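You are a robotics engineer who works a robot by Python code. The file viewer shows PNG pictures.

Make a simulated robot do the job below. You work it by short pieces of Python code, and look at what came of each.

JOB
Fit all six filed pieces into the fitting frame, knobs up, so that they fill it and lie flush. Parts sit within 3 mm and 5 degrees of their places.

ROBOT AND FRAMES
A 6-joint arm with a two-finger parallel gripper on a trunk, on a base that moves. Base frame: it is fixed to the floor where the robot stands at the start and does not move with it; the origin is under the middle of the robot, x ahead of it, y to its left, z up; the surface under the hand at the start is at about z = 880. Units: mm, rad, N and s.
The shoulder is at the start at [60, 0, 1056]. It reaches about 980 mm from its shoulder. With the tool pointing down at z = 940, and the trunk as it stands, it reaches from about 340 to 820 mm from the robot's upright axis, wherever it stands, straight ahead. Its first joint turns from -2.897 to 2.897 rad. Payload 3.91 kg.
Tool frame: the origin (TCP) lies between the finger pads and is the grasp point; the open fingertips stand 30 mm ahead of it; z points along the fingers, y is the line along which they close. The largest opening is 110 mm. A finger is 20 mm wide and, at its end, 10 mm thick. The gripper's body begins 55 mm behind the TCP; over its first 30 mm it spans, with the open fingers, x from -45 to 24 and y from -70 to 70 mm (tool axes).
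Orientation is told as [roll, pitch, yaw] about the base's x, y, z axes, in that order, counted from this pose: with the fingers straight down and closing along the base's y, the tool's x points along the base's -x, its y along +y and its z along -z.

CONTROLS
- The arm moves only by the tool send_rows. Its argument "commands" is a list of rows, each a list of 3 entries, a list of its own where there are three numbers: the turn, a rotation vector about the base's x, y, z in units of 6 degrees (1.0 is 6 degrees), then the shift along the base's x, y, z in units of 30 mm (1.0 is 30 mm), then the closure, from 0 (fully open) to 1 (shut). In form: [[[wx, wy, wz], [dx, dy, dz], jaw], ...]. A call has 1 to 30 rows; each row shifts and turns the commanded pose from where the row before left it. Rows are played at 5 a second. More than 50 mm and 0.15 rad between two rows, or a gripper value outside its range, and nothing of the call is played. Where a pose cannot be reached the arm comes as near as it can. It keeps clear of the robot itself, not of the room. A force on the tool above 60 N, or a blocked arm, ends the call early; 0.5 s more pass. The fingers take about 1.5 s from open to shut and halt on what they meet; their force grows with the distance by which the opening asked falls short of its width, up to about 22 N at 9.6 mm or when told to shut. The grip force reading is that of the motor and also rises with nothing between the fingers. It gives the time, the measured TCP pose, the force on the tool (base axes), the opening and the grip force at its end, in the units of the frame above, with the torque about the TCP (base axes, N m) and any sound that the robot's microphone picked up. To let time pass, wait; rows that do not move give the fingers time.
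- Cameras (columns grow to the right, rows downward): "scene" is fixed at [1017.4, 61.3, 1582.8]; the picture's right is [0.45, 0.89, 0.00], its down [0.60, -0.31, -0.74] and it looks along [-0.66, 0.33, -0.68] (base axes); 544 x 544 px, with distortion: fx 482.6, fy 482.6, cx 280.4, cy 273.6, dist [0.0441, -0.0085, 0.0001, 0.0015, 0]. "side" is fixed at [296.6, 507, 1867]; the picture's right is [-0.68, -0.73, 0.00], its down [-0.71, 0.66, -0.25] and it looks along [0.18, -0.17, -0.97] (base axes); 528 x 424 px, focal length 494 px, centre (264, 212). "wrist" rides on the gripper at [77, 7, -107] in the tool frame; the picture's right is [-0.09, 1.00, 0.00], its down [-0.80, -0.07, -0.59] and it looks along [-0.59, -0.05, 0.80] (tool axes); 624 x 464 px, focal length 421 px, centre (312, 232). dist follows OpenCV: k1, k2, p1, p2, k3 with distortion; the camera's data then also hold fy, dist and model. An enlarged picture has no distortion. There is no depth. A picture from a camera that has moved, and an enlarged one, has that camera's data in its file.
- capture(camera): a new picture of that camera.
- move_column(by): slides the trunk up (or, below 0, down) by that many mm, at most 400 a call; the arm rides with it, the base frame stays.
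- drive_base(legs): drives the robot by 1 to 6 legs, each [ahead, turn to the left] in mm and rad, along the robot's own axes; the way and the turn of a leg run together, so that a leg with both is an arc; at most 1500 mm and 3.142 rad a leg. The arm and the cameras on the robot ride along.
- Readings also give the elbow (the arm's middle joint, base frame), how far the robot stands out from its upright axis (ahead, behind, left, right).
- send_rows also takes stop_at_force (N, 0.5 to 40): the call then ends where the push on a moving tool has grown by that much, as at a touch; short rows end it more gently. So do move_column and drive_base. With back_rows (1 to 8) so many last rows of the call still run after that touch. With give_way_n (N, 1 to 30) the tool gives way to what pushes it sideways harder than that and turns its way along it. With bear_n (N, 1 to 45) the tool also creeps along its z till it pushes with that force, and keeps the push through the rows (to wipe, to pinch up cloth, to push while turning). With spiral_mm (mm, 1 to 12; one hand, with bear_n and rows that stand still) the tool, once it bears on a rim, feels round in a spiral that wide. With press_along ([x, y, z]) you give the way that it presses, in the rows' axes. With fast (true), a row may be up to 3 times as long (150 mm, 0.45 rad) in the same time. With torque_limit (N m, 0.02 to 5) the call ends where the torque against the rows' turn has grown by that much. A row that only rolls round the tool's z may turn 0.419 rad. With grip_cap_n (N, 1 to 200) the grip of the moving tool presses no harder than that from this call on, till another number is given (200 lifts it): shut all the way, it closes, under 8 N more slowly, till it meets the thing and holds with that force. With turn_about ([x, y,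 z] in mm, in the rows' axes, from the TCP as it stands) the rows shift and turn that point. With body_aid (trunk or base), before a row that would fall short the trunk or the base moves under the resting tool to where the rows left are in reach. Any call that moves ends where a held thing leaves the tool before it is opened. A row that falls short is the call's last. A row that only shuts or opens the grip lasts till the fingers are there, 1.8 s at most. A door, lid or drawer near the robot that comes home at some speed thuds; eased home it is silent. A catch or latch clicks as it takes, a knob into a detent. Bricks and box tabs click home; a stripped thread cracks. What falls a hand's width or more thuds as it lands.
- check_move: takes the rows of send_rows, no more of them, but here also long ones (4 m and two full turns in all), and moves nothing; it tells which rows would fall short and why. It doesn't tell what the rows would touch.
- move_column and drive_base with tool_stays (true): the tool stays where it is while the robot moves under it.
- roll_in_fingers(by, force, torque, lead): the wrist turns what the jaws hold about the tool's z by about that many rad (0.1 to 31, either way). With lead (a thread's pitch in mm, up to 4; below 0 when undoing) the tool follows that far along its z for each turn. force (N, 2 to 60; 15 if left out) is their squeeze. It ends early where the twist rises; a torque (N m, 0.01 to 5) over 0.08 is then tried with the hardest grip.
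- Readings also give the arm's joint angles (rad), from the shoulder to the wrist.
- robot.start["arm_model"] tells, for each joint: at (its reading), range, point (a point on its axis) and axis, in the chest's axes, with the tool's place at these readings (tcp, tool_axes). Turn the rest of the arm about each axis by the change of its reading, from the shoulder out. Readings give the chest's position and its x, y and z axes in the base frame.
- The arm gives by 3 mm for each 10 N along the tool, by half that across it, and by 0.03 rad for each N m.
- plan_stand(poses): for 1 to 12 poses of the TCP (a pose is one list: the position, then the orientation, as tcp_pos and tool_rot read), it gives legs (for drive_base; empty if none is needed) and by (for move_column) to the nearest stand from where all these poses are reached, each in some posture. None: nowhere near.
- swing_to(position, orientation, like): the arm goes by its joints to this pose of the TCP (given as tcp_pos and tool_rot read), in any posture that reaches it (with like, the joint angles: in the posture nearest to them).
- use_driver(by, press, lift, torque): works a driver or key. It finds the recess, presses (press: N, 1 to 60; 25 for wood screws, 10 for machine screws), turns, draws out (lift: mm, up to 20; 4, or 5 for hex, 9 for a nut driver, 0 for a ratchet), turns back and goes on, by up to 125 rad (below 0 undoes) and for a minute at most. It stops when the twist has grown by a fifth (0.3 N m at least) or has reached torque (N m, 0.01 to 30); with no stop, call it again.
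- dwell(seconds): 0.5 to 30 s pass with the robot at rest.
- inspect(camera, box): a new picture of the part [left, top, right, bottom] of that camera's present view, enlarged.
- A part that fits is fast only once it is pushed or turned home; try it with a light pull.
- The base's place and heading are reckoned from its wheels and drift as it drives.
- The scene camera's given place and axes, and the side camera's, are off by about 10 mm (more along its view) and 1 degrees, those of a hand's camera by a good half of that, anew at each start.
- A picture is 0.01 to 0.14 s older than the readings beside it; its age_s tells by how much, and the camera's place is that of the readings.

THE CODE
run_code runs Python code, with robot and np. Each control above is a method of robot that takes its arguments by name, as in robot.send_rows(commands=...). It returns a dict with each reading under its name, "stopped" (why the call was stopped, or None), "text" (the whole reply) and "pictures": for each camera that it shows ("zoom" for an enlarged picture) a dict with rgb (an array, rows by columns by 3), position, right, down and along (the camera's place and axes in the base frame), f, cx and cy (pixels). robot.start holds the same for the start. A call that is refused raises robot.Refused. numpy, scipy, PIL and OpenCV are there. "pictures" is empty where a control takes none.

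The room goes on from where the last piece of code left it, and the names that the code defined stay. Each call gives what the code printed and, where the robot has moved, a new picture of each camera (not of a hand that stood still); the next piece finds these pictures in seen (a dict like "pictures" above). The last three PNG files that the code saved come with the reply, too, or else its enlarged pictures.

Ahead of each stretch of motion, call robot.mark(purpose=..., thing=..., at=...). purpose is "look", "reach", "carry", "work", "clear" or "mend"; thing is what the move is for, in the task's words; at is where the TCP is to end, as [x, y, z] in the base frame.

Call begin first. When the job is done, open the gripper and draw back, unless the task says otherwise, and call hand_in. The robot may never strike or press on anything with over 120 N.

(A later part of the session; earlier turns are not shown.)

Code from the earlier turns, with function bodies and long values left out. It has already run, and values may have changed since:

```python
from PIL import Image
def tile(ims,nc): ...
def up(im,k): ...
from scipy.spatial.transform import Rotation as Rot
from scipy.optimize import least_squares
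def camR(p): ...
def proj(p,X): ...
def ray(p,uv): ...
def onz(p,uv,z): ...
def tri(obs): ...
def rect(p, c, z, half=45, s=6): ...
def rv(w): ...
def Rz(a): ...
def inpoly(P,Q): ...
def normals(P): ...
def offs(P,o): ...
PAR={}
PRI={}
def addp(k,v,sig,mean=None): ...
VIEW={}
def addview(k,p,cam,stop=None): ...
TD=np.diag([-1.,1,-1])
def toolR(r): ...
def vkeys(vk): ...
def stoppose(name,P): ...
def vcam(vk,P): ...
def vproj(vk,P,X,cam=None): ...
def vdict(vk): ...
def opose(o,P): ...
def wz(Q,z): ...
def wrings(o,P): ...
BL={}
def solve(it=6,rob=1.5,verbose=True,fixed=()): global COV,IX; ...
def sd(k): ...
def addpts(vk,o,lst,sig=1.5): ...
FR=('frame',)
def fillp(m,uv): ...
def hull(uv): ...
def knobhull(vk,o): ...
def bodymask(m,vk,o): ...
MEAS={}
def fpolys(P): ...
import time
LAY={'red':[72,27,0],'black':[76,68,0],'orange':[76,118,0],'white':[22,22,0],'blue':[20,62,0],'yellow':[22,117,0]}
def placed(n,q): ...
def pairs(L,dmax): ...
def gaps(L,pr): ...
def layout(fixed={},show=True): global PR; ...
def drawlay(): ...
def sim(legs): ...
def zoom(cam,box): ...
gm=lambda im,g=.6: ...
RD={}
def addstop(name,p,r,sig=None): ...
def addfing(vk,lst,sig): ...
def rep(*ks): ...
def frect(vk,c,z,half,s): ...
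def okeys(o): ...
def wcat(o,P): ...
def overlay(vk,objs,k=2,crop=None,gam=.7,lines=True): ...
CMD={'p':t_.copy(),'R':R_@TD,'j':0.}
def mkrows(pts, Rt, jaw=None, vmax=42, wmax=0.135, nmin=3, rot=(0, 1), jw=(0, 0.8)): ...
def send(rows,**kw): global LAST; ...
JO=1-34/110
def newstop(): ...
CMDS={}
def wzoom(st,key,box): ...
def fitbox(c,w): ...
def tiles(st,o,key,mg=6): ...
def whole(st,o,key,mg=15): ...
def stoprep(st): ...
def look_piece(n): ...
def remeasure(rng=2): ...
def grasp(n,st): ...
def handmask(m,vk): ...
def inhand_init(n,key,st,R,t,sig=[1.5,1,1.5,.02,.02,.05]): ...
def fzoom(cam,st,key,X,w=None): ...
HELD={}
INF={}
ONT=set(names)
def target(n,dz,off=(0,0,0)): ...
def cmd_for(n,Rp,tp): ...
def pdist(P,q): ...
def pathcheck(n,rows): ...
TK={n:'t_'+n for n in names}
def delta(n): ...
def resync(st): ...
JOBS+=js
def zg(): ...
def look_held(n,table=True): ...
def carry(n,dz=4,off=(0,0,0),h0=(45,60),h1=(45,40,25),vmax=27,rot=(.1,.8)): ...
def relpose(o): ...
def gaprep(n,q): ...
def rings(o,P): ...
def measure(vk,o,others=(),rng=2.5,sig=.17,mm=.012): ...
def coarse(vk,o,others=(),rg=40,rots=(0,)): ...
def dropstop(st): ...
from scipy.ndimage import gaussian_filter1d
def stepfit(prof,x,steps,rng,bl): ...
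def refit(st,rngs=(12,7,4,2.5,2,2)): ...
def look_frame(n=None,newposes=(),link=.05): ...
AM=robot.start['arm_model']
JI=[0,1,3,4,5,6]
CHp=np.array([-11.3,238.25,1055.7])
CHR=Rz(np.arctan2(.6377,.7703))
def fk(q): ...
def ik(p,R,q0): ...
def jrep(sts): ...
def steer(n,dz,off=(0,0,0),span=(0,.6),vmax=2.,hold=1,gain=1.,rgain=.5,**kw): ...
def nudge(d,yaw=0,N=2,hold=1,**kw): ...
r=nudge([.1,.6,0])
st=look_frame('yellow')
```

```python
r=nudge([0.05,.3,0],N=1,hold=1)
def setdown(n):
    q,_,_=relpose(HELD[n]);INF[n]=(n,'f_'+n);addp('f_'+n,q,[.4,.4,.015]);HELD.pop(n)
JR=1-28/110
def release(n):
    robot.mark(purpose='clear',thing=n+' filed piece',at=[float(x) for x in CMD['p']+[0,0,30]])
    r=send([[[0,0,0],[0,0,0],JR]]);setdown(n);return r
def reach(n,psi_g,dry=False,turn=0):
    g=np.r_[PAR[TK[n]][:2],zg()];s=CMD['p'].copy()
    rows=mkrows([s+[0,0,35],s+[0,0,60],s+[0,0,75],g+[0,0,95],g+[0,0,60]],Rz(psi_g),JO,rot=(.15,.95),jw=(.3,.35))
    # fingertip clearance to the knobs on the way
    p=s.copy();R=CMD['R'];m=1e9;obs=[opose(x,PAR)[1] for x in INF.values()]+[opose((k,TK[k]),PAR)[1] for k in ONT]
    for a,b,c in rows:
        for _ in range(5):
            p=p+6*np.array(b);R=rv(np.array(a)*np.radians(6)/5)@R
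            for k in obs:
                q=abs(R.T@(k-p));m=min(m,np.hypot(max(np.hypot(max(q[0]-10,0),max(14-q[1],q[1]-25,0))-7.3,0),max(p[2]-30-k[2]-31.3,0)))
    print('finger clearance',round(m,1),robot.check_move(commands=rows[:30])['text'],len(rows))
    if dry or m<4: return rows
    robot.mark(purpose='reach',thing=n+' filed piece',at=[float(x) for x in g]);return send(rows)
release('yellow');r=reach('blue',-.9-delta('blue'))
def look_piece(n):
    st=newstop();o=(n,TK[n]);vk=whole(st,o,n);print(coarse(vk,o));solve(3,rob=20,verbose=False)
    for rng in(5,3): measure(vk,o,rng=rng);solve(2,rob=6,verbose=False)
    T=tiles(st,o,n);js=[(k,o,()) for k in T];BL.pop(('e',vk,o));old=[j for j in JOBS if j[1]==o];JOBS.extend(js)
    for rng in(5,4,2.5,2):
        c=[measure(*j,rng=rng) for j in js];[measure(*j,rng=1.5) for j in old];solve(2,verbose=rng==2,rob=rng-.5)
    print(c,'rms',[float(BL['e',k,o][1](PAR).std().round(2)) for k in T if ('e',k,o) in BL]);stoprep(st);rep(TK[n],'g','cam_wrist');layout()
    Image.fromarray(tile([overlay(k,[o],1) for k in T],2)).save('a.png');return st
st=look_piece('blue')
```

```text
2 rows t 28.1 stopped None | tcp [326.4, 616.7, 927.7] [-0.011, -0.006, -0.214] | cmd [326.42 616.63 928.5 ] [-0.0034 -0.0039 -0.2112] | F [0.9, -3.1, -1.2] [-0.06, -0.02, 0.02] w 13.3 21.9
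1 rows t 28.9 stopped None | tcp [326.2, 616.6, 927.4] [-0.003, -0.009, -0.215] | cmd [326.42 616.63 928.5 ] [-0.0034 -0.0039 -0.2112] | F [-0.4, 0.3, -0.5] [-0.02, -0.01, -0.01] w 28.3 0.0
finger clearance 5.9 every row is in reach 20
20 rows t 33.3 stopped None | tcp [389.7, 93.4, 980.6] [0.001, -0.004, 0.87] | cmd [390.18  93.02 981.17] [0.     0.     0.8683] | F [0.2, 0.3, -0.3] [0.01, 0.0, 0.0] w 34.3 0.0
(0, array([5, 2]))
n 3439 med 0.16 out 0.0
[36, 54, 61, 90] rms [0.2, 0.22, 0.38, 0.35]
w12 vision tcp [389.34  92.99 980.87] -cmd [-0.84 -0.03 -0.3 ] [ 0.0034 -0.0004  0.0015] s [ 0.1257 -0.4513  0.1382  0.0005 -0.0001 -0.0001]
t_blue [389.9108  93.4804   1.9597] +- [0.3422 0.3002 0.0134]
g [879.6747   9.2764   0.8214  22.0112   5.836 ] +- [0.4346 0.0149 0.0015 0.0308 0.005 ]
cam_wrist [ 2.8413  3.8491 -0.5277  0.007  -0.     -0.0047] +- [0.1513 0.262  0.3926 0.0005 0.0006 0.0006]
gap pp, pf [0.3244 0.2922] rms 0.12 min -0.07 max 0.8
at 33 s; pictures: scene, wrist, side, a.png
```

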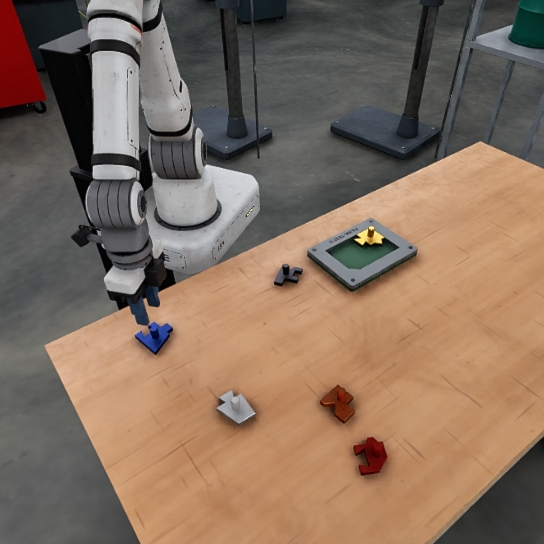

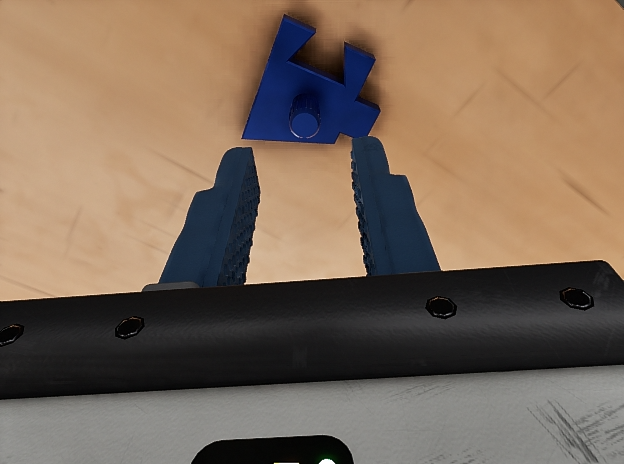

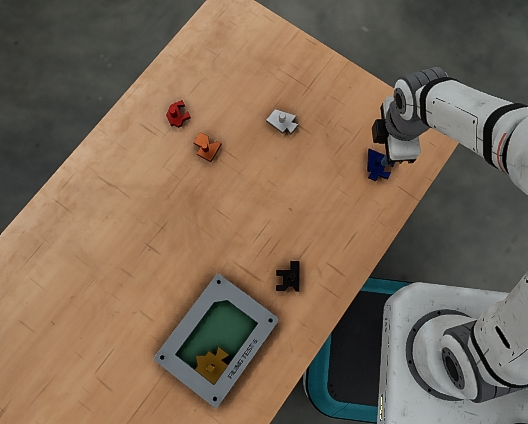

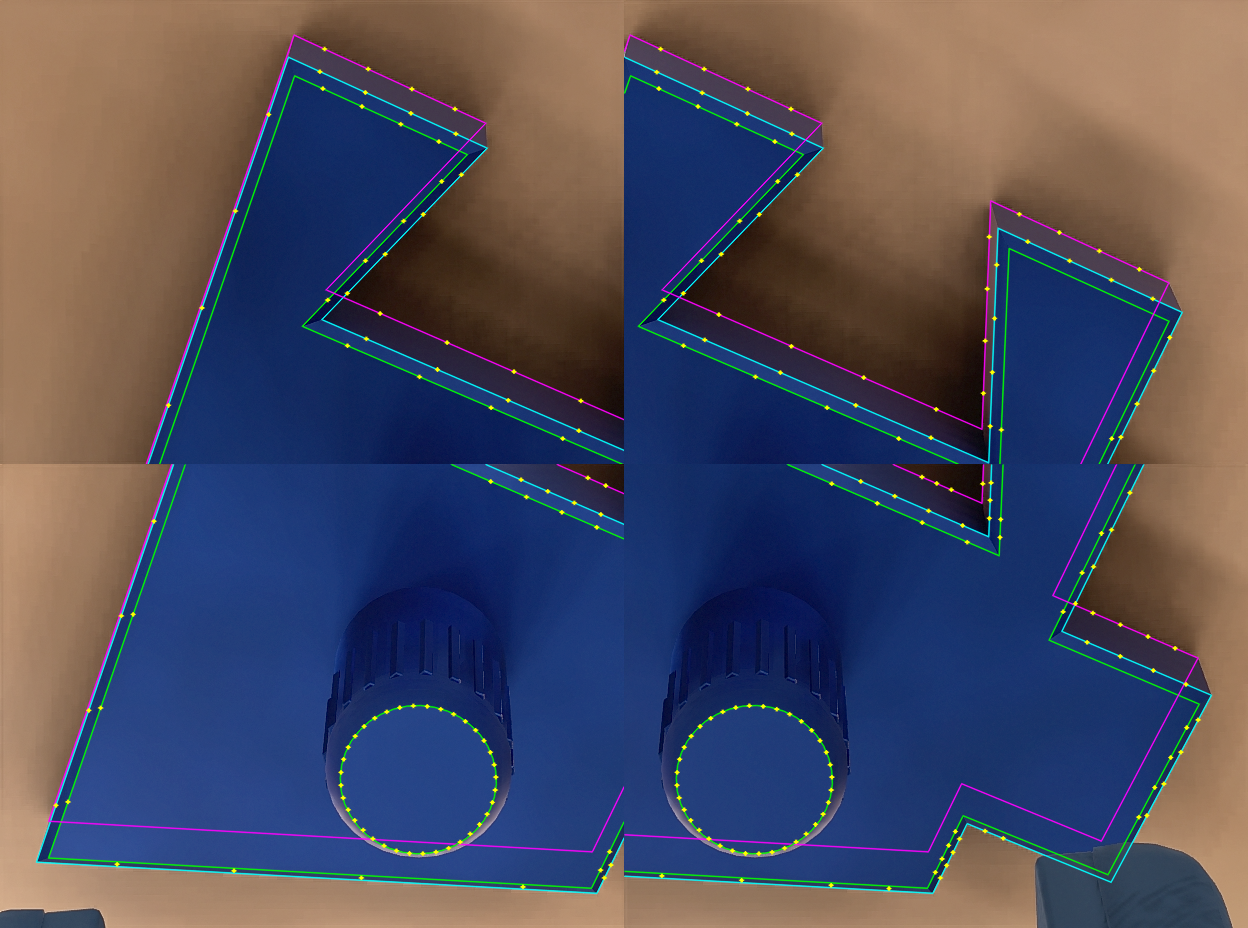

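```python
def look_fixed(st,newposes=()):
    for k in newposes:
        old=PAR[INF[k][1]];INF[k]=(k,'f_'+k+st);addp(INF[k][1],old,[.4,.4,.015])
    objs=[FR]+list(INF.values());Rf,tf=opose(FR,PAR)
    V=[fzoom('scene',st,'fr',tf+Rf@[46,69,17]),fzoom('side',st,'fa',tf+Rf@[46,40,17]),fzoom('side',st,'fb',tf+Rf@[46,100,17])]
    for v in V: VIEW[v].pop('width')
    js=[(v,x,objs) for v in V for x in objs]
    for rng in(3,2,2): ok=[j for j in js if measure(*j,rng=rng)];solve(2,verbose=False)
    JOBS.extend(ok)
    for v,x,_ in ok: rr=BL['e',v,x][1](PAR);print(v[0],x[0],len(rr),np.median(abs(rr)).round(2),end='; ')
    print();layout()
    for k,x in INF.items(): print(k,'off nominal',PAR[x[1]]-LAY[k])
    Image.fromarray(np.hstack([VIEW[v]['p']['rgb'][:424] for v in V])).save('b.png')
look_fixed(st)
def grasp(n,st):
    g=np.r_[PAR[TK[n]][:2],zg()];R,t=stoppose(st,PAR);p=g-.6*(t-CMD['p']);p[2]=g[2]+.2;print('shift',p-CMD['p'])
    rows=mkrows([p+[0,0,36],p],CMD['R'],vmax=15)+[[[0,0,0],[0,0,0],CMD['j']],[[0,0,0],[0,0,0],1.]]
    return send(rows)
r=grasp('blue',st);st=look_held('blue')
```

```text
scene frame 55 0.1; scene yellow 59 0.14; side frame 35 0.3; side yellow 19 0.23; side frame 30 0.13; side yellow 64 0.25; 
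gap pp, pf [0.3244 0.2983] rms 0.118 min -0.05 max 0.79
yellow off nominal [-0.3571  0.3699 -0.0039]
shift [  0.2499   0.5048 -59.7116]
8 rows t 35.5 stopped None | tcp [390.5, 93.8, 920.4] [0.003, -0.004, 0.87] | cmd [390.43  93.52 921.46] [0.     0.     0.8683] | F [-0.2, 0.1, 0.6] [0.04, 0.07, -0.01] w 13.3 21.8
(np.float64(6.938893903907228e-18), array([-5,  4]))
n 3918 med 0.16 out 0.001
[37, 58, 35, 59, 23] rms [0.13, 0.18, 0.28, 0.37, 0.2]
w13 vision tcp [390.96  93.57 920.54] -cmd [ 0.53  0.05 -0.92] [0.0037 0.0007 0.0012] s [-0.3598 -0.112   0.0031 -0.0002 -0.     -0.0001]
h_bluew13 [ -0.6014   0.0068 -40.8399  -0.0036   0.0025   1.089 ] +- [0.1681 0.1138 0.4063 0.0009 0.0008 0.0127]
g [879.6839   9.2695   0.8209  21.9878   5.834 ] +- [0.4165 0.0138 0.0014 0.0266 0.0045]
cam_wrist [ 2.8465  3.8285 -0.4741  0.0071 -0.0002 -0.0044] +- [0.1488 0.2548 0.3759 0.0005 0.0006 0.0006]
piece [390.5394  93.2656 879.6973] [-0.0001  0.0007  1.9584] was [390.1294  93.625    1.9595]
at 36 s; pictures: scene, wrist, side, b.png, a.png
```

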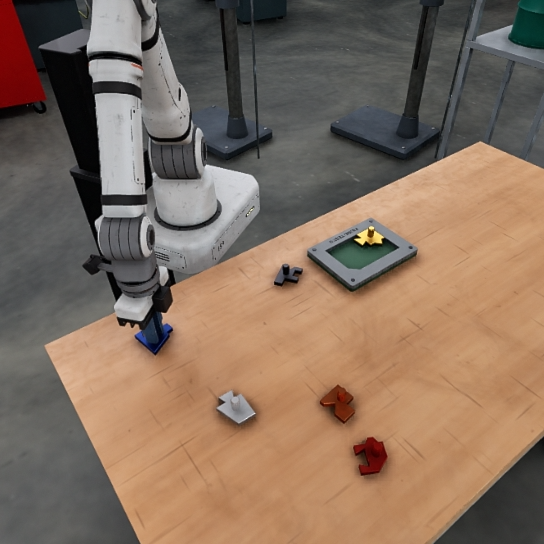

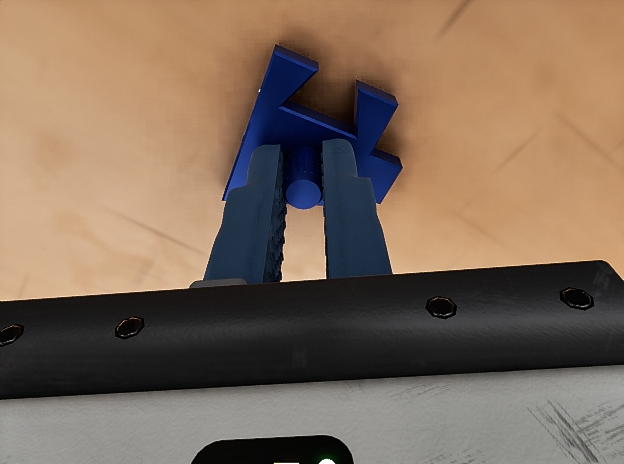

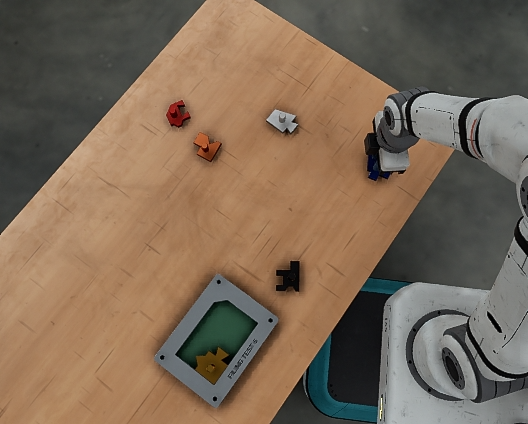

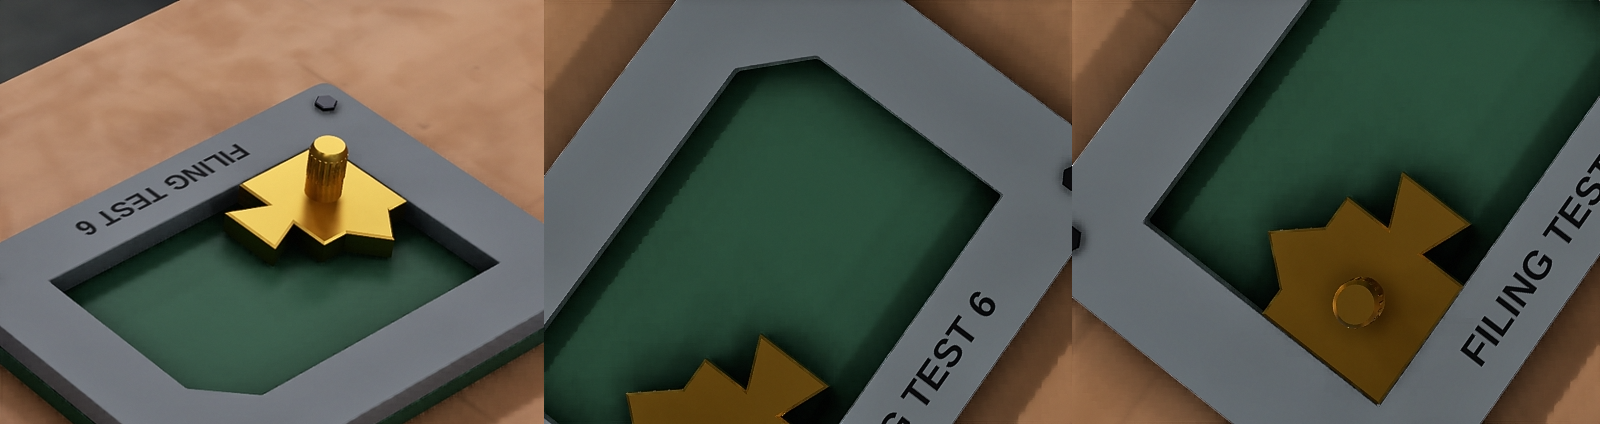

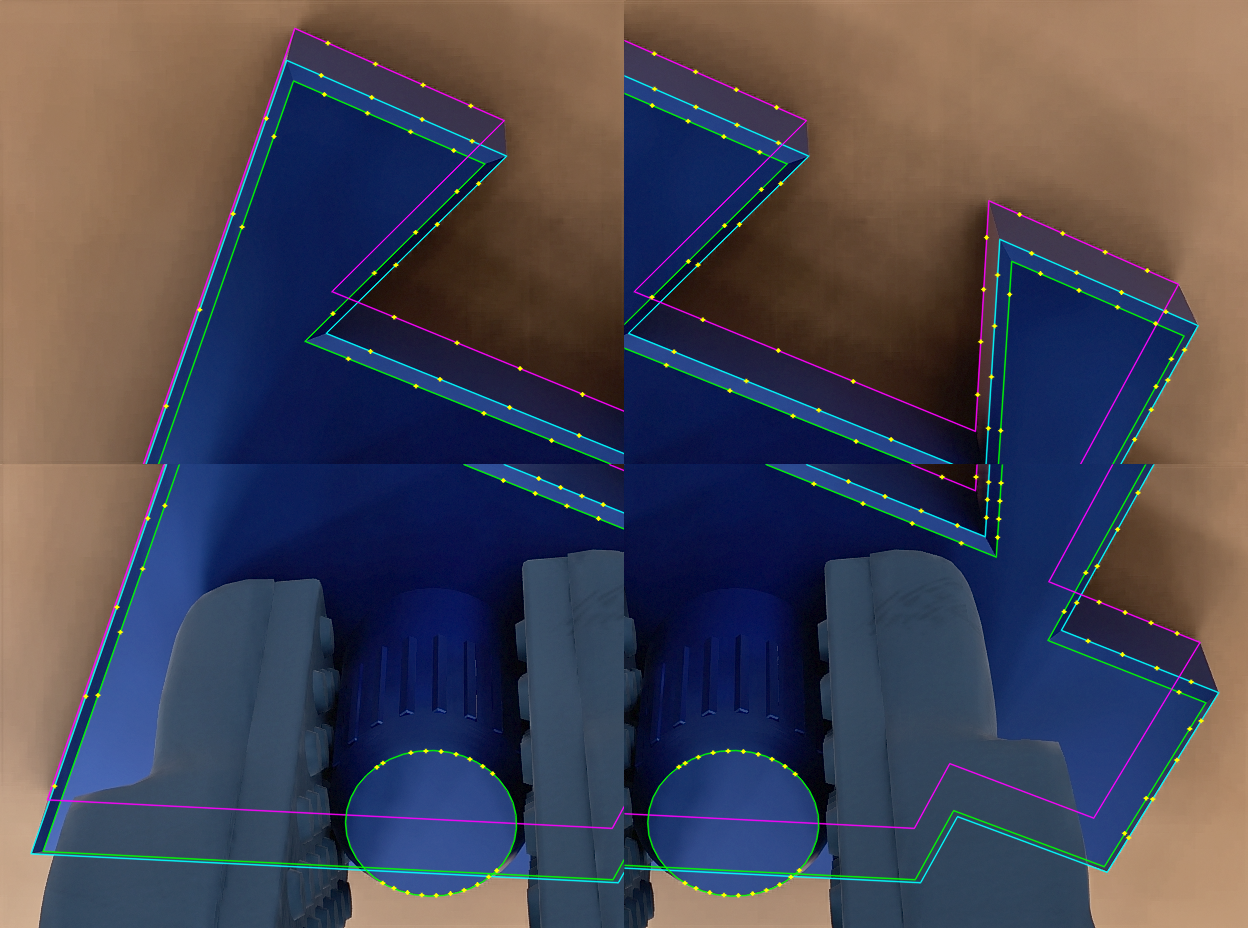

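```python
from scipy.optimize import minimize
def best(n,pull=(0,0,0),k=.15):
    L=dict(LAY);L.update({a:PAR[x[1]] for a,x in INF.items()})
    pr=[p for p in PR if n in(p[0],p[3]) and ({p[0],p[3]}-{n}).pop() in list(INF)+['frame']];S=np.array([1,1,.03])
    def f(x):
        L[n]=LAY[n]+x*S;g=gaps(L,pr);return np.log(np.exp(-g/.06).sum()+4*np.exp(-.3/.06))*.06+k*((x-pull)**2).sum()
    x=minimize(f,np.zeros(3),method='Nelder-Mead',options=dict(initial_simplex=np.r_[np.zeros((1,3)),.1*np.eye(3)])).x;L[n]=LAY[n]+x*S
    print('best offset',x*S,'min gap',gaps(L,pr).min().round(2));return x*S
def carry(n,dz=4,off=(0,0,0),h0=(30,40),h1=(25,25,15),via=(),vmax=30,rot=(.1,.8)):
    ONT.discard(n);Rp,tp=target(n,dz,off);o=HELD[n];R,t=opose(o,PAR);Rt,tt=stoppose(o[2],PAR);dR=Rp@R.T;p=tp+dR@(tt-t);Rc=dR@Rt@TD
    s=CMD['p'].copy()
    rows=mkrows([s+[0,0,h] for h in h0]+[np.array(v,float) for v in via]+[p+[0,0,h] for h in h1]+[p],Rc,rot=rot,vmax=vmax)
    pathcheck(n,rows);print(len(rows),'rows; top',(s[2]+np.cumsum([b[2]*30 for a,b,c in rows])).max().round(),robot.check_move(commands=rows[:30])['text']);return rows,p
off=best('blue');gaprep('blue',LAY['blue']+off)
rows,p=carry('blue',3,off,via=[(520,350,955),(520,480,960)],h1=(22,15))
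print((CMD['p']+np.cumsum([np.array(b)*30 for a,b,c in rows],0)).round())
```

```text
best offset [-0.2769  0.3943 -0.0001] min gap 0.08
gaps {('yellow', 1): [0.39, 0.33], ('yellow', 2): [0.14, 0.08], ('yellow', 3): [0.35, 0.24], ('yellow', 4): [0.6, 0.55], ('yellow', 5): [0.28, 0.23], ('frame', 0): [0.16, 0.1]}
least clearance to knobs 15.7
26 rows; top 958.0 every row is in reach
[[390.  94. 923.]
 [391.  94. 929.]
 [393.  98. 937.]
 [398. 109. 943.]
 [404. 124. 947.]
 [412. 144. 950.]
 [420. 167. 952.]
 [428. 194. 954.]
 [436. 222. 955.]
 [442. 251. 956.]
 [447. 280. 957.]
 [450. 310. 957.]
 [451. 339. 958.]
 [450. 369. 958.]
 [446. 398. 958.]
 [440. 427. 958.]
 [430. 455. 958.]
 [417. 481. 958.]
 [401. 505. 958.]
 [386. 524. 957.]
 [371. 538. 956.]
 [358. 549. 954.]
 [347. 556. 951.]
 [340. 561. 947.]
 [338. 562. 942.]
 [338. 562. 940.]]
at 36 s; pictures: scene, wrist, side
```

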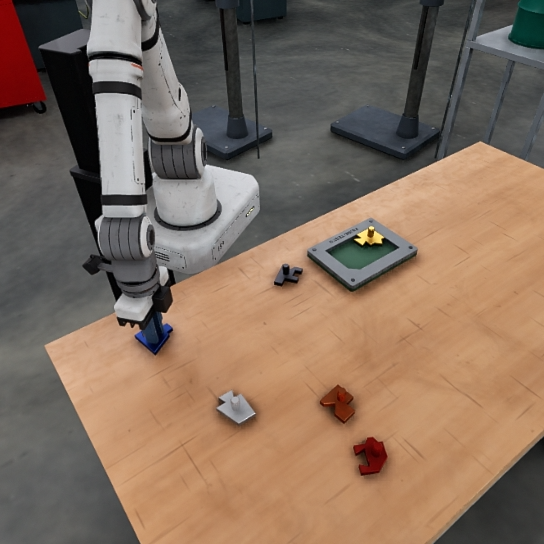

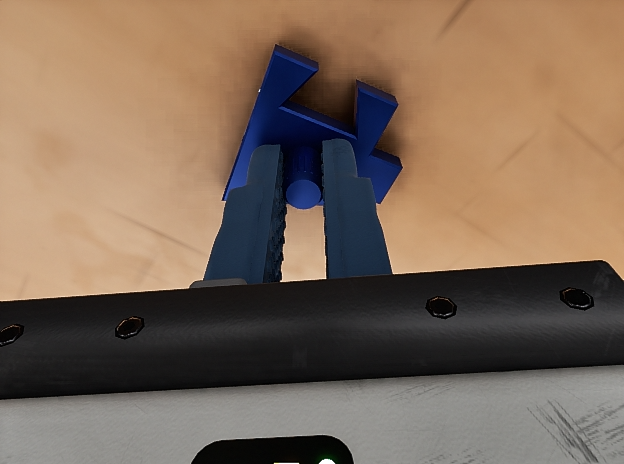

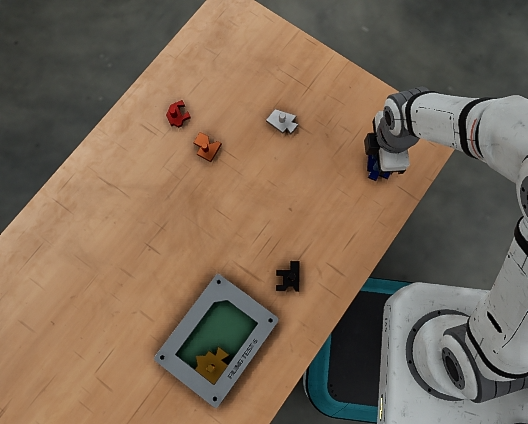

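```python
robot.mark(purpose='carry',thing='blue filed piece',at=[float(x) for x in p-[0,0,12]])
r=send(rows+[[[0,0,0],[0,0,0],1.]])
if not r['stopped']:
    t0=time.time();st=look_frame('blue');jrep([st]);off=best('blue');print(time.time()-t0)
```

```text
27 rows t 41.0 stopped None | tcp [337.1, 563.4, 940.5] [0.003, -0.003, -0.897] | cmd [337.6  561.86 940.45] [ 0.0036 -0.0025 -0.8975] | F [-0.4, 0.5, -2.2] [0.02, 0.01, -0.02] w 13.2 22.1
held moved 0.0 [0 1]
frame [ 0 -1]
  frame wrist 83 0.42 0.14;  frame scene 55 0.11 0.0;  yellow wrist 112 0.22 0.0;  yellow scene 40 0.26 0.0;  blue wrist 160 0.07 0.0;  blue scene 30 0.19 0.0;
w14 vision tcp [336.91 562.11 939.67] -cmd [-0.68  0.24 -0.77] [-0.0003  0.0004  0.0002] s [ 0.246   0.1308  0.1564 -0.0007  0.0001 -0.0004]
gap pp, pf [0.3219 0.3483] rms 0.119 min -0.06 max 0.79
yellow off nominal [-0.3182  0.3528 -0.0016]
in hand [ -0.4968   0.0381 -40.8337  -0.0027   0.0017   1.0888]
blue HELD off nominal [-0.7873  0.6932  0.    ] dz 2.25 tilt [-0.0005 -0.0007]
gaps {('yellow', 1): [0.01, -0.01], ('yellow', 2): [0.84, 0.82], ('yellow', 3): [0.0, -0.03], ('yellow', 4): [0.13, 0.11], ('yellow', 5): [-0.02, -0.03], ('frame', 0): [-0.32, -0.37]}
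change in hand [ 0.1216  0.0101  0.0163  0.0008 -0.0005 -0.0003]
w14 cmd [-0.0659  0.3325  2.1771 -0.0052  0.6288  1.6592] vis-cmd (mrad) [-1.5  1.1  1.2  0.1 -1.9  1.3] read-cmd [-4.1 -0.5  0.9 -1.8 -0.8  5.8]
best offset [-0.2343  0.3283  0.0005] min gap 0.17
25.42250156402588
at 41 s; pictures: scene, wrist, side, a.png, b.png
```

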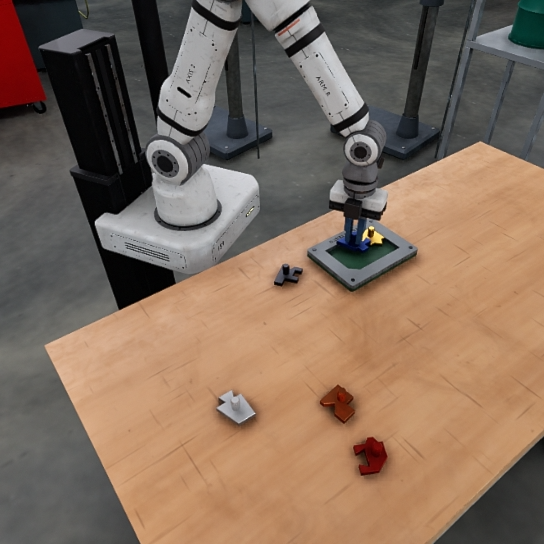

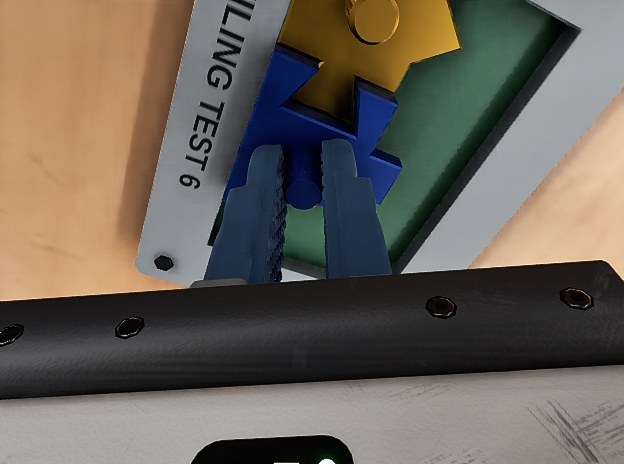

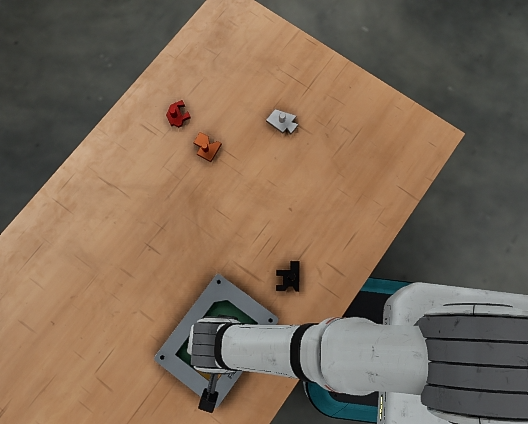

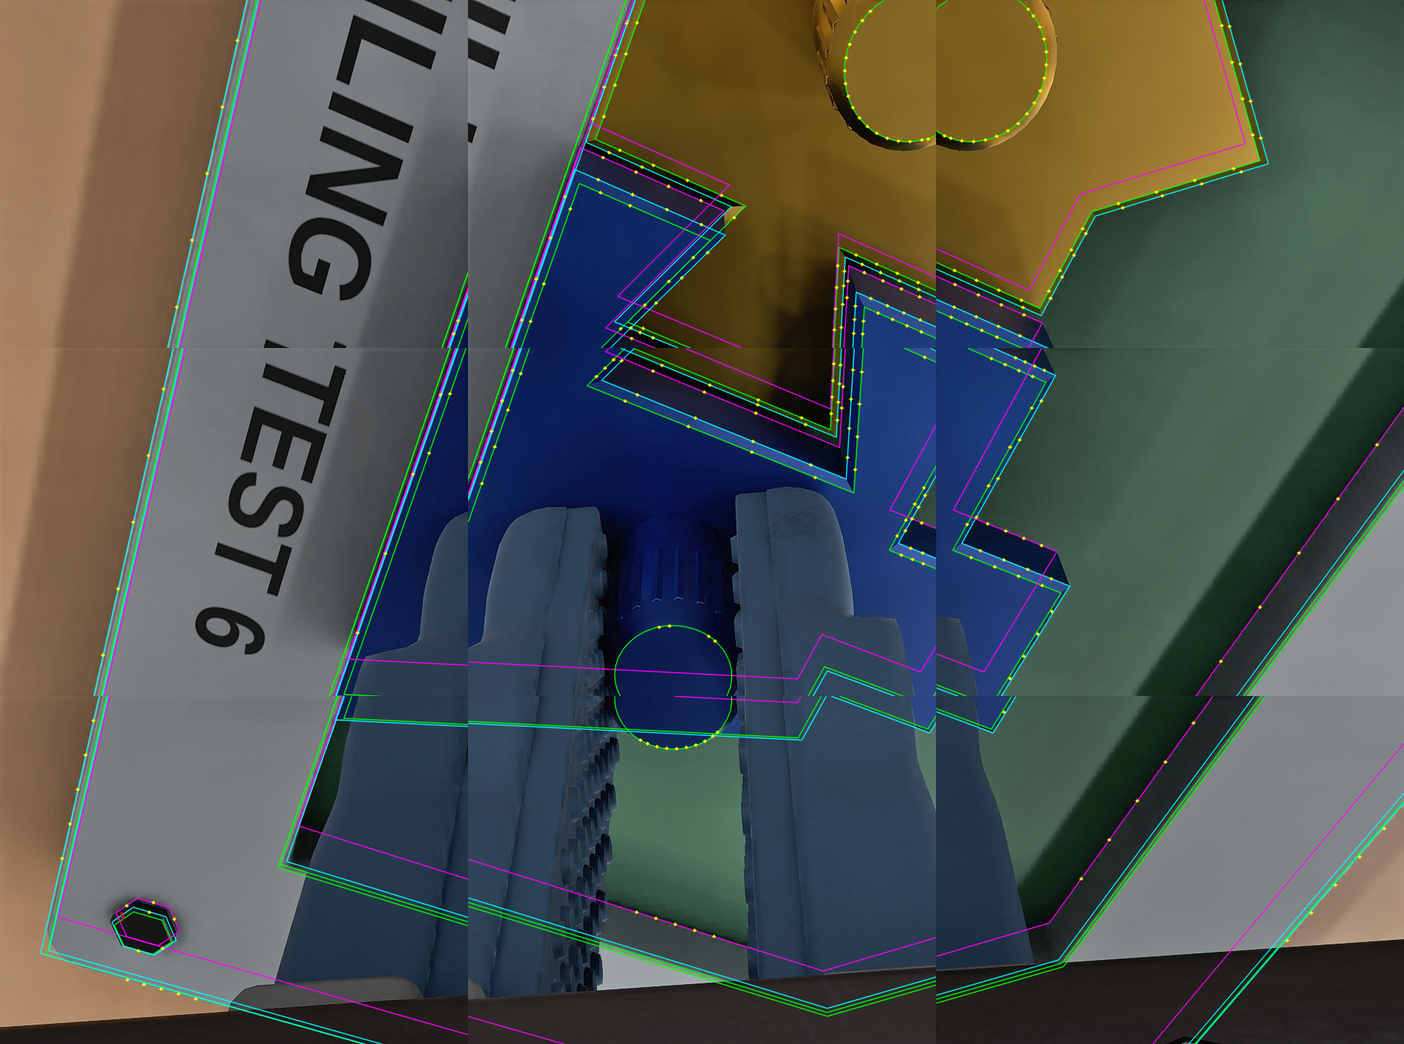

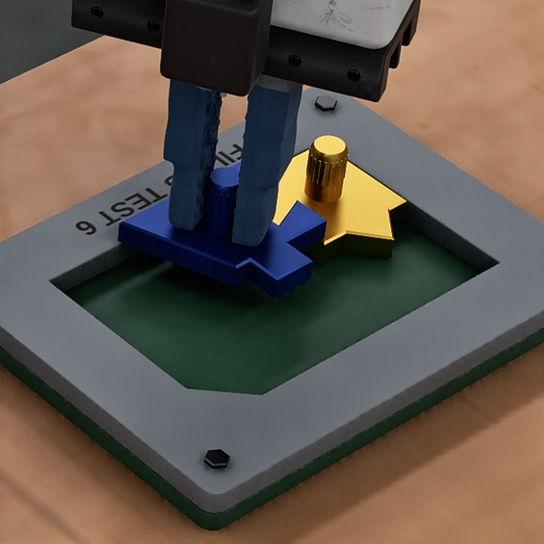

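```python
def handmask(m,vk):
    v=VIEW[vk]
    if 'width' not in v: return
    Rt,t=stoppose(v['stop'],PAR);w=v['width']/2
    for s in(1,-1):
        for secs in(((30.3,10.5,9),(10,11,10.5)),((12,11,14),(-50,13,18)),((-42,17,23),(-55,17,23))):
            X=np.array([[x,s*y,z] for z,xx,th in secs for x in(-xx,xx) for y in(w-1,w+th)])
            fillp(m,hull(vproj(vk,PAR,X@Rt.T+t)))
    X=np.array([[x,y,z] for x in(-45,22.5) for y in(-75,75) for z in(-55,-62 if v['cam']=='wrist' else -260)])
    fillp(m,hull(vproj(vk,PAR,X@Rt.T+t)))
    if v['cam']=='wrist':
        X=np.array([[x,y,-55] for x in(15,24) for y in(-w-23,-w-3)]);fillp(m,hull(vproj(vk,PAR,X@Rt.T+t)))
refit(st,(4,2.5,2));off=best('blue')
def insert(n,off,dz=-9.4,guard=5,rgain=.5):
    Rp,tp=target(n,dz,off);R0,t0=opose(HELD[n],PAR);Rp=rv(rgain*Rot.from_matrix(Rp@R0.T).as_rotvec())@R0
    p,R=cmd_for(n,Rp,tp);d=p-CMD['p'];w=Rot.from_matrix(R@CMD['R'].T).as_rotvec();print('move',d,w)
    h=max(relpose(HELD[n])[1]-1.2,0);zs=[h/2,h/2,.6,.8,1.,1.3];rest=-d[2]-sum(zs);N=int(np.ceil(rest/1.8));zs+=[rest/N]*N
    a=[.6,.4]+[0]*(len(zs)-2)
    rows=[[w*x/np.radians(6),np.array([d[0]*x,d[1]*x,-z])/30,1.] for x,z in zip(a,zs)]+[[[0,0,0],[0,0,0],1.]]
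    return send(rows,stop_at_force=guard)
r=insert('blue',off+[.1,0,0]);print(r['text'])
st=look_frame('blue',newposes=['yellow'])
```

```text
frame wrist 79 0.45 0.08;  frame scene 55 0.1 0.0;  yellow wrist 112 0.18 0.0;  yellow scene 40 0.24 0.0;  blue wrist 161 0.08 0.0;  blue scene 30 0.15 0.0;
w14 vision tcp [336.92 562.09 939.65] -cmd [-0.68  0.23 -0.8 ] [-0.      0.0003  0.0002] s [ 0.254   0.1188  0.1325 -0.0005  0.     -0.0005]
gap pp, pf [0.3208 0.3581] rms 0.12 min -0.07 max 0.79
yellow off nominal [-0.3084  0.3612 -0.0017]
in hand [ -0.5173   0.0348 -40.8089  -0.0027   0.0016   1.0888]
blue HELD off nominal [-0.7848  0.7021 -0.0001] dz 2.25 tilt [-0.0004 -0.001 ]
gaps {('yellow', 1): [0.01, -0.01], ('yellow', 2): [0.84, 0.81], ('yellow', 3): [0.0, -0.03], ('yellow', 4): [0.13, 0.11], ('yellow', 5): [-0.02, -0.03], ('frame', 0): [-0.3, -0.35]}
best offset [-0.2423  0.3284  0.0005] min gap 0.17
move [  0.7201  -0.2554 -11.648 ] [0.0001 0.0005 0.0003]
11 rows t 43.4 stopped None | tcp [337.1, 562.3, 929.5] [0.003, -0.003, -0.897] | cmd [338.32 561.61 928.8 ] [ 0.0033 -0.0021 -0.8973] | F [0.7, 0.4, -2.3] [-0.03, 0.0, 0.02] w 13.2 22.5
time_s: 43.4
tcp_pos: [337.1, 562.3, 929.5]
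tool_rot: [0.003, -0.003, -0.897]
contact_force: [0.7, 0.4, -2.3]
wrist_torque: [-0.03, 0.0, 0.02]
width: 13.2
grip_force: 22.5
joint angles: [-0.068, 0.354, 0.0, 2.183, -0.007, 0.599, 1.663]
elbow: [160.6, 398.4, 1420.0]
joints allow a turn about the tool's z of: [1.222, -4.538]
trunk travel left (down, up): [-481.0, 129.0]
robot x, y, heading: [-12.3, 236.2, 0.693]
stands out: [532.0, 260.0, 263.0, 263.0]
chest position: [-11.2, 238.3, 1055.7]
chest axes: [[0.7701, 0.638, -0.0002], [-0.638, 0.7701, 0.0], [0.0001, 0.0002, 1.0]]
held moved 0.0 [0 0]
frame [-3  4]
  frame wrist 64 0.26 0.0;  frame scene 52 0.1 0.0;  yellow wrist 40 0.43 0.18;  yellow scene 8 0.83 0.0;  blue wrist 120 0.04 0.0;  blue scene 26 0.55 0.15;
w15 vision tcp [337.35 562.13 928.44] -cmd [-0.96  0.52 -0.36] [ 0.0004 -0.0015  0.0001] s [ 0.2374  0.1051 -0.5877  0.0009 -0.002  -0.0001]
gap pp, pf [0.3205 0.3463] rms 0.119 min -0.07 max 0.79
yellow off nominal [-0.2298  0.1664 -0.0031]
in hand [ -0.506    0.0656 -40.8559  -0.0017   0.0018   1.0883]
blue HELD off nominal [-0.235   0.6733 -0.0003] dz -9.08 tilt [ 0.0005 -0.003 ]
gaps {('yellow', 1): [-0.13, -0.17], ('yellow', 2): [0.44, 0.39], ('yellow', 3): [-0.15, -0.21], ('yellow', 4): [0.69, 0.65], ('yellow', 5): [-0.2, -0.23], ('frame', 0): [0.22, 0.19]}
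change in hand [ 0.0075  0.0118 -0.0135  0.0005  0.     -0.0004]
at 43 s; pictures: scene, wrist, side, a.png, b.png
```

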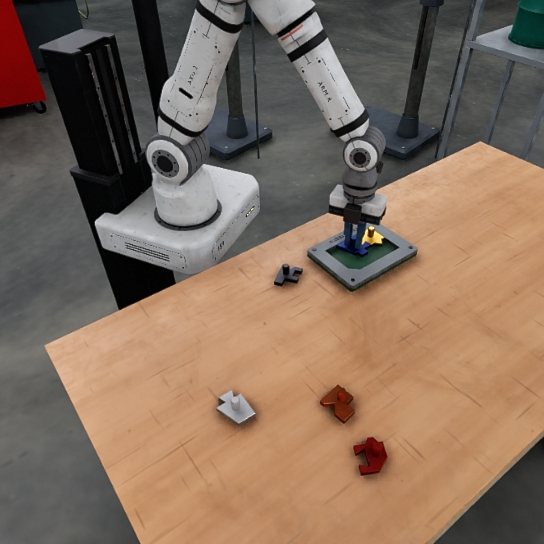

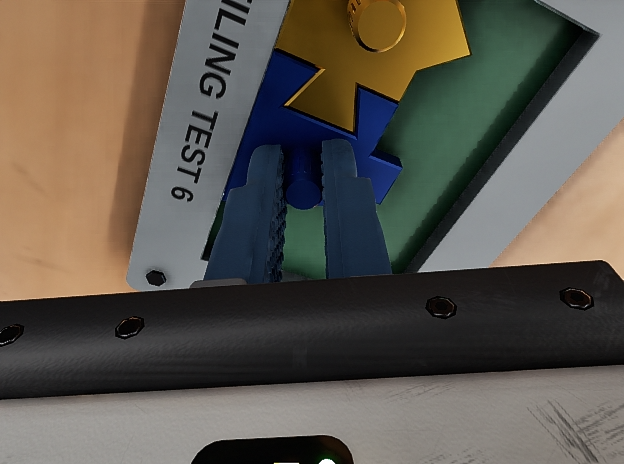

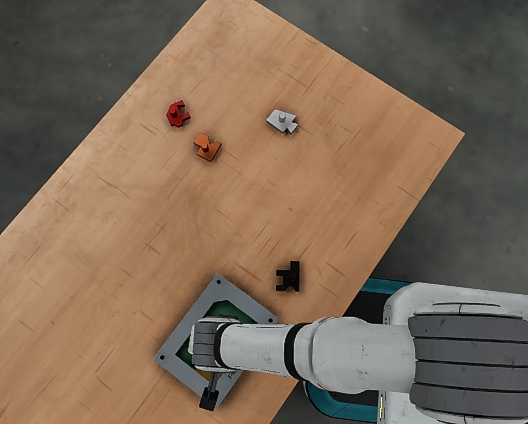

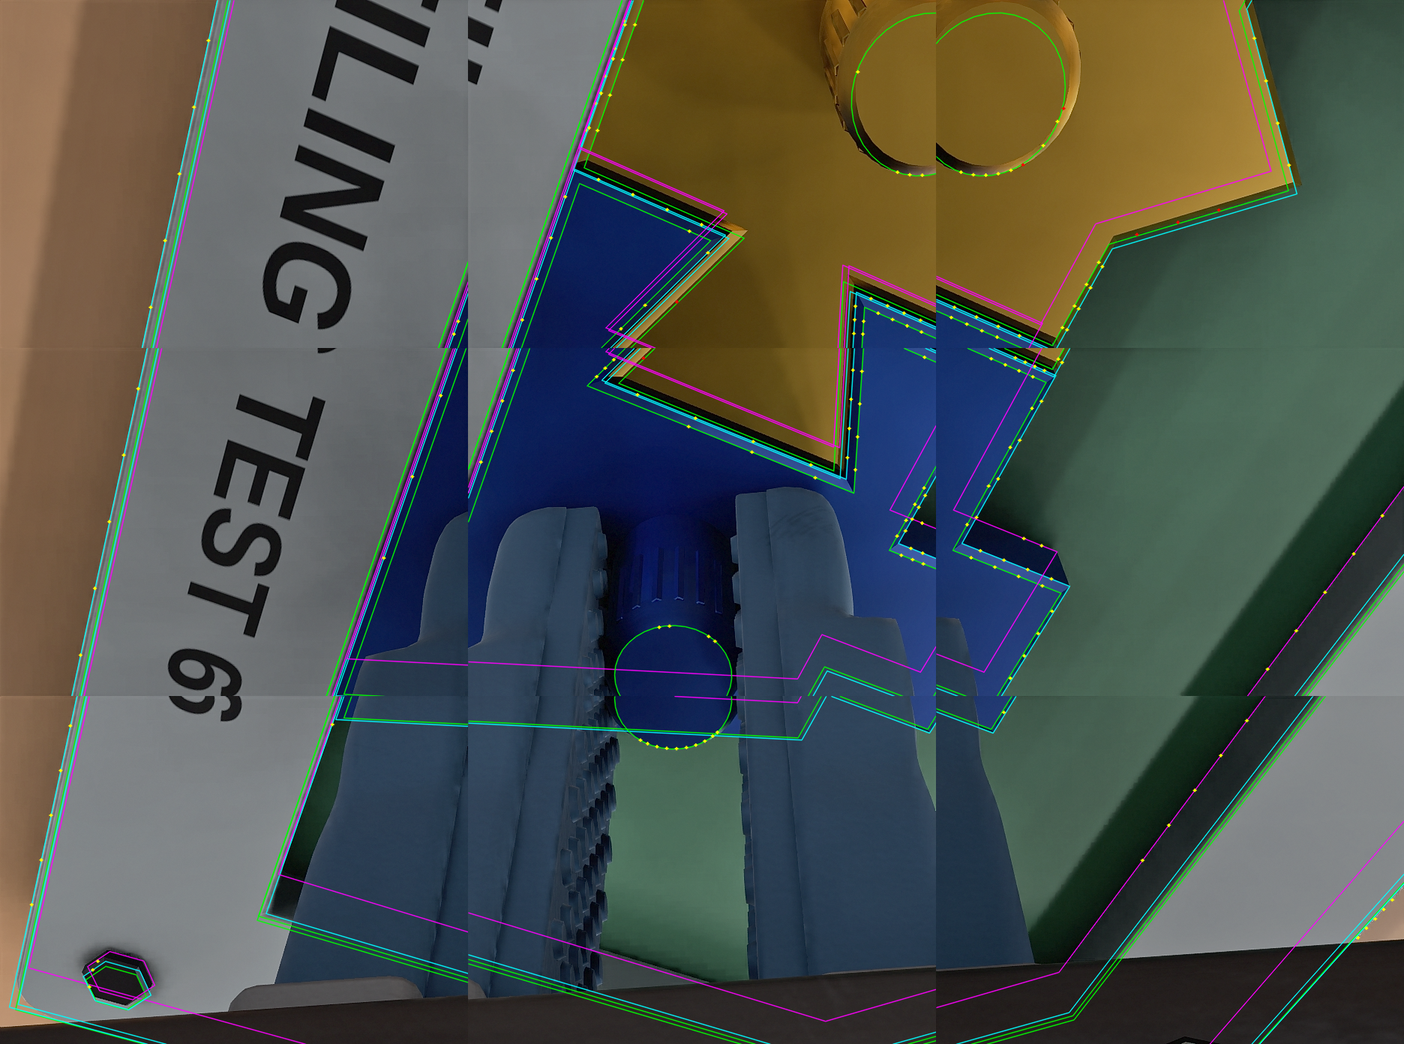

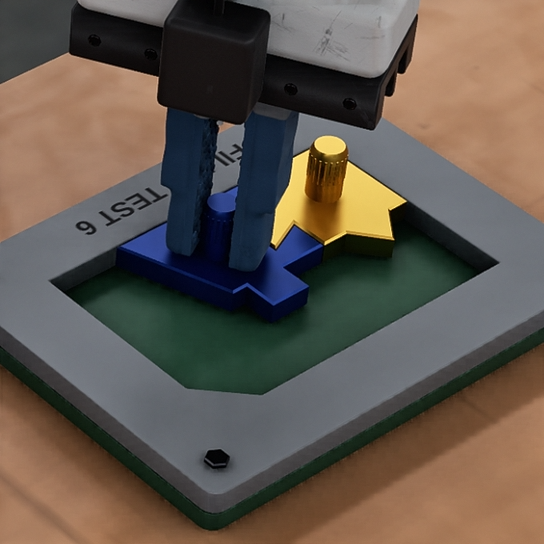

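```python
_sf2=stepfit;COLLECT=None
def stepfit(prof,x,steps,rng,bl):
    if COLLECT is None: return _sf2(prof,x,steps,rng,bl)
    g=np.linalg.norm(gaussian_filter1d(np.sqrt(np.maximum(prof,0))*16,1.2,axis=0,order=1),axis=1)*2
    ss=np.arange(-rng,rng+.01,.5);COLLECT.append(sum(np.minimum(np.interp(ss+s,x,g),40)**.7 for s in steps));return 0.,1e9
def globalfit(st,key=None,only=None):
    global COLLECT
    objs=[FR]+list(INF.values())+[x for x in HELD.values() if x[2]==st];key=key or 's_'+st
    T=[k for k in VIEW if VIEW[k]['stop']==st and k[1][0]=='g'];G=[];J=[];RG=26
    for k in T:
        for x in (only or objs):
            if x!=FR and x[1][0]=='h': continue
            COLLECT=[]
            try: c=measure(k,x,objs,rng=RG)
            finally: g=COLLECT;COLLECT=None
            if not c: continue
            fn=BL.pop(('e',k,x))[1];s=MEAS[k,x][:,5];r0=fn(PAR);cols=[]
            for j in range(len(PAR[key])):
                old=PAR[key][j];PAR[key][j]+=1e-5;cols.append(-(fn(PAR)-r0)*s/1e-5);PAR[key][j]=old
            G+=g;J+=list(np.array(cols).T)
    if not G: return
    G=np.array(G);J=np.array(J);rs=np.random.default_rng(0);m,sg=PRI[key];D=(m-PAR[key])+rs.normal(size=(6000,len(sg)))*sg*1.3
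    for bl,keep in((5,200),(3,100),(2,60),(1.2,40),(.7,20),(.7,10)):
        Gb=gaussian_filter1d(G,bl,axis=1);ix=np.clip(np.round((D@J.T+RG)*2).astype(int),0,G.shape[1]-1);sc=Gb[np.arange(len(G)),ix].mean(1)
        E=D[np.argsort(-sc)[:keep]];C=np.cov(E.T)+np.diag((sg*.01)**2);D=np.r_[E,E[rs.integers(keep,size=3000)]+rs.multivariate_normal(np.zeros(len(sg)),C*.5,3000)]
    PAR[key]+=E[0];print('global',key,PAR[key],sc.max().round(2))
def clearstop(st):
    for k in list(BL):
        if k[0] in('e','pt') and VIEW[k[1]]['stop']==st: BL.pop(k)
    JOBS[:]=[j for j in JOBS if VIEW[j[0]]['stop']!=st]
def look_frame(n=None,newposes=(),link=.05):
    st=newstop();objs=[FR]
    for k in newposes:
        old=PAR[INF[k][1]];INF[k]=(k,'f_'+k+st);addp(INF[k][1],old,[.3,.3,.008])
    objs+=list(INF.values())
    if n:
        ok=HELD[n][1];o=(n,'h_'+n+st,st);addp(o[1],PAR[ok],[2,1,2,.03,.05,.05]);HELD[n]=o;objs.append(o)
        BL['link',o]=([ok,o[1]],lambda P:(P[ok]-P[o[1]])/np.array([1,1,1,.02,.02,.02])/link)
        v2=whole(st,o,n);a,s=coarse(v2,o,objs,rg=30,rots=np.arange(-.04,.041,.01));print('held moved',round(a,3),s)
        if abs(a)>.005 or abs(s).max()>1:
            BL.pop(('link',o));solve(2,rob=20,verbose=False)
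            for rng in(4,2.5): measure(v2,o,objs,rng=rng);solve(2,rob=6,verbose=False)
        BL.pop(('pt',v2,o),None);BL.pop(('e',v2,o),None)
    for iy,y in enumerate((0,97,194)):
        for ix,x in enumerate((0,121,242,363,484)): wzoom(st,'g%d%d'%(iy,ix),[x,y,x+140,y+104])
    Rf,tf=opose(FR,PAR);fzoom('scene',st,'fr',tf+Rf@[46,69,17])
    globalfit(st);refit(st,(3.5,2.5,2))
    if n: print('change in hand',PAR[o[1]]-PAR[ok])
    return st
clearstop(st);solve(2);PAR[INF['yellow'][1]][:]=PAR['f_yellow'];globalfit(st);refit(st,(3.5,2.5,2))
```

```text
n 4407 med 0.16 out 0.003
global s_w15 [ 0.312  -0.4714 -0.7068  0.0003 -0.0038 -0.0001] 10.84
  frame wrist 72 0.21 0.03;  frame scene 52 0.08 0.0;  yellow wrist 76 0.17 0.0;  yellow scene 7 0.29 0.0;  blue wrist 120 0.08 0.0;  blue scene 27 0.22 0.0;
w15 vision tcp [337.49 561.62 928.5 ] -cmd [-0.83  0.02 -0.29] [ 0.     -0.0008  0.0002] s [ 0.374  -0.4008 -0.522   0.0006 -0.0013 -0.    ]
gap pp, pf [0.3204 0.343 ] rms 0.118 min -0.06 max 0.79
yellow off nominal [-0.244   0.3111 -0.0006]
in hand [ -0.4713   0.0828 -40.8483  -0.0021   0.0017   1.0883]
blue HELD off nominal [-0.2409  0.0364 -0.0001] dz -8.97 tilt [ 0.    -0.002]
gaps {('yellow', 1): [0.6, 0.6], ('yellow', 2): [0.18, 0.17], ('yellow', 3): [0.6, 0.6], ('yellow', 4): [0.28, 0.28], ('yellow', 5): [0.61, 0.61], ('frame', 0): [0.22, 0.18]}
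at 43 s; pictures: a.png, b.png
```

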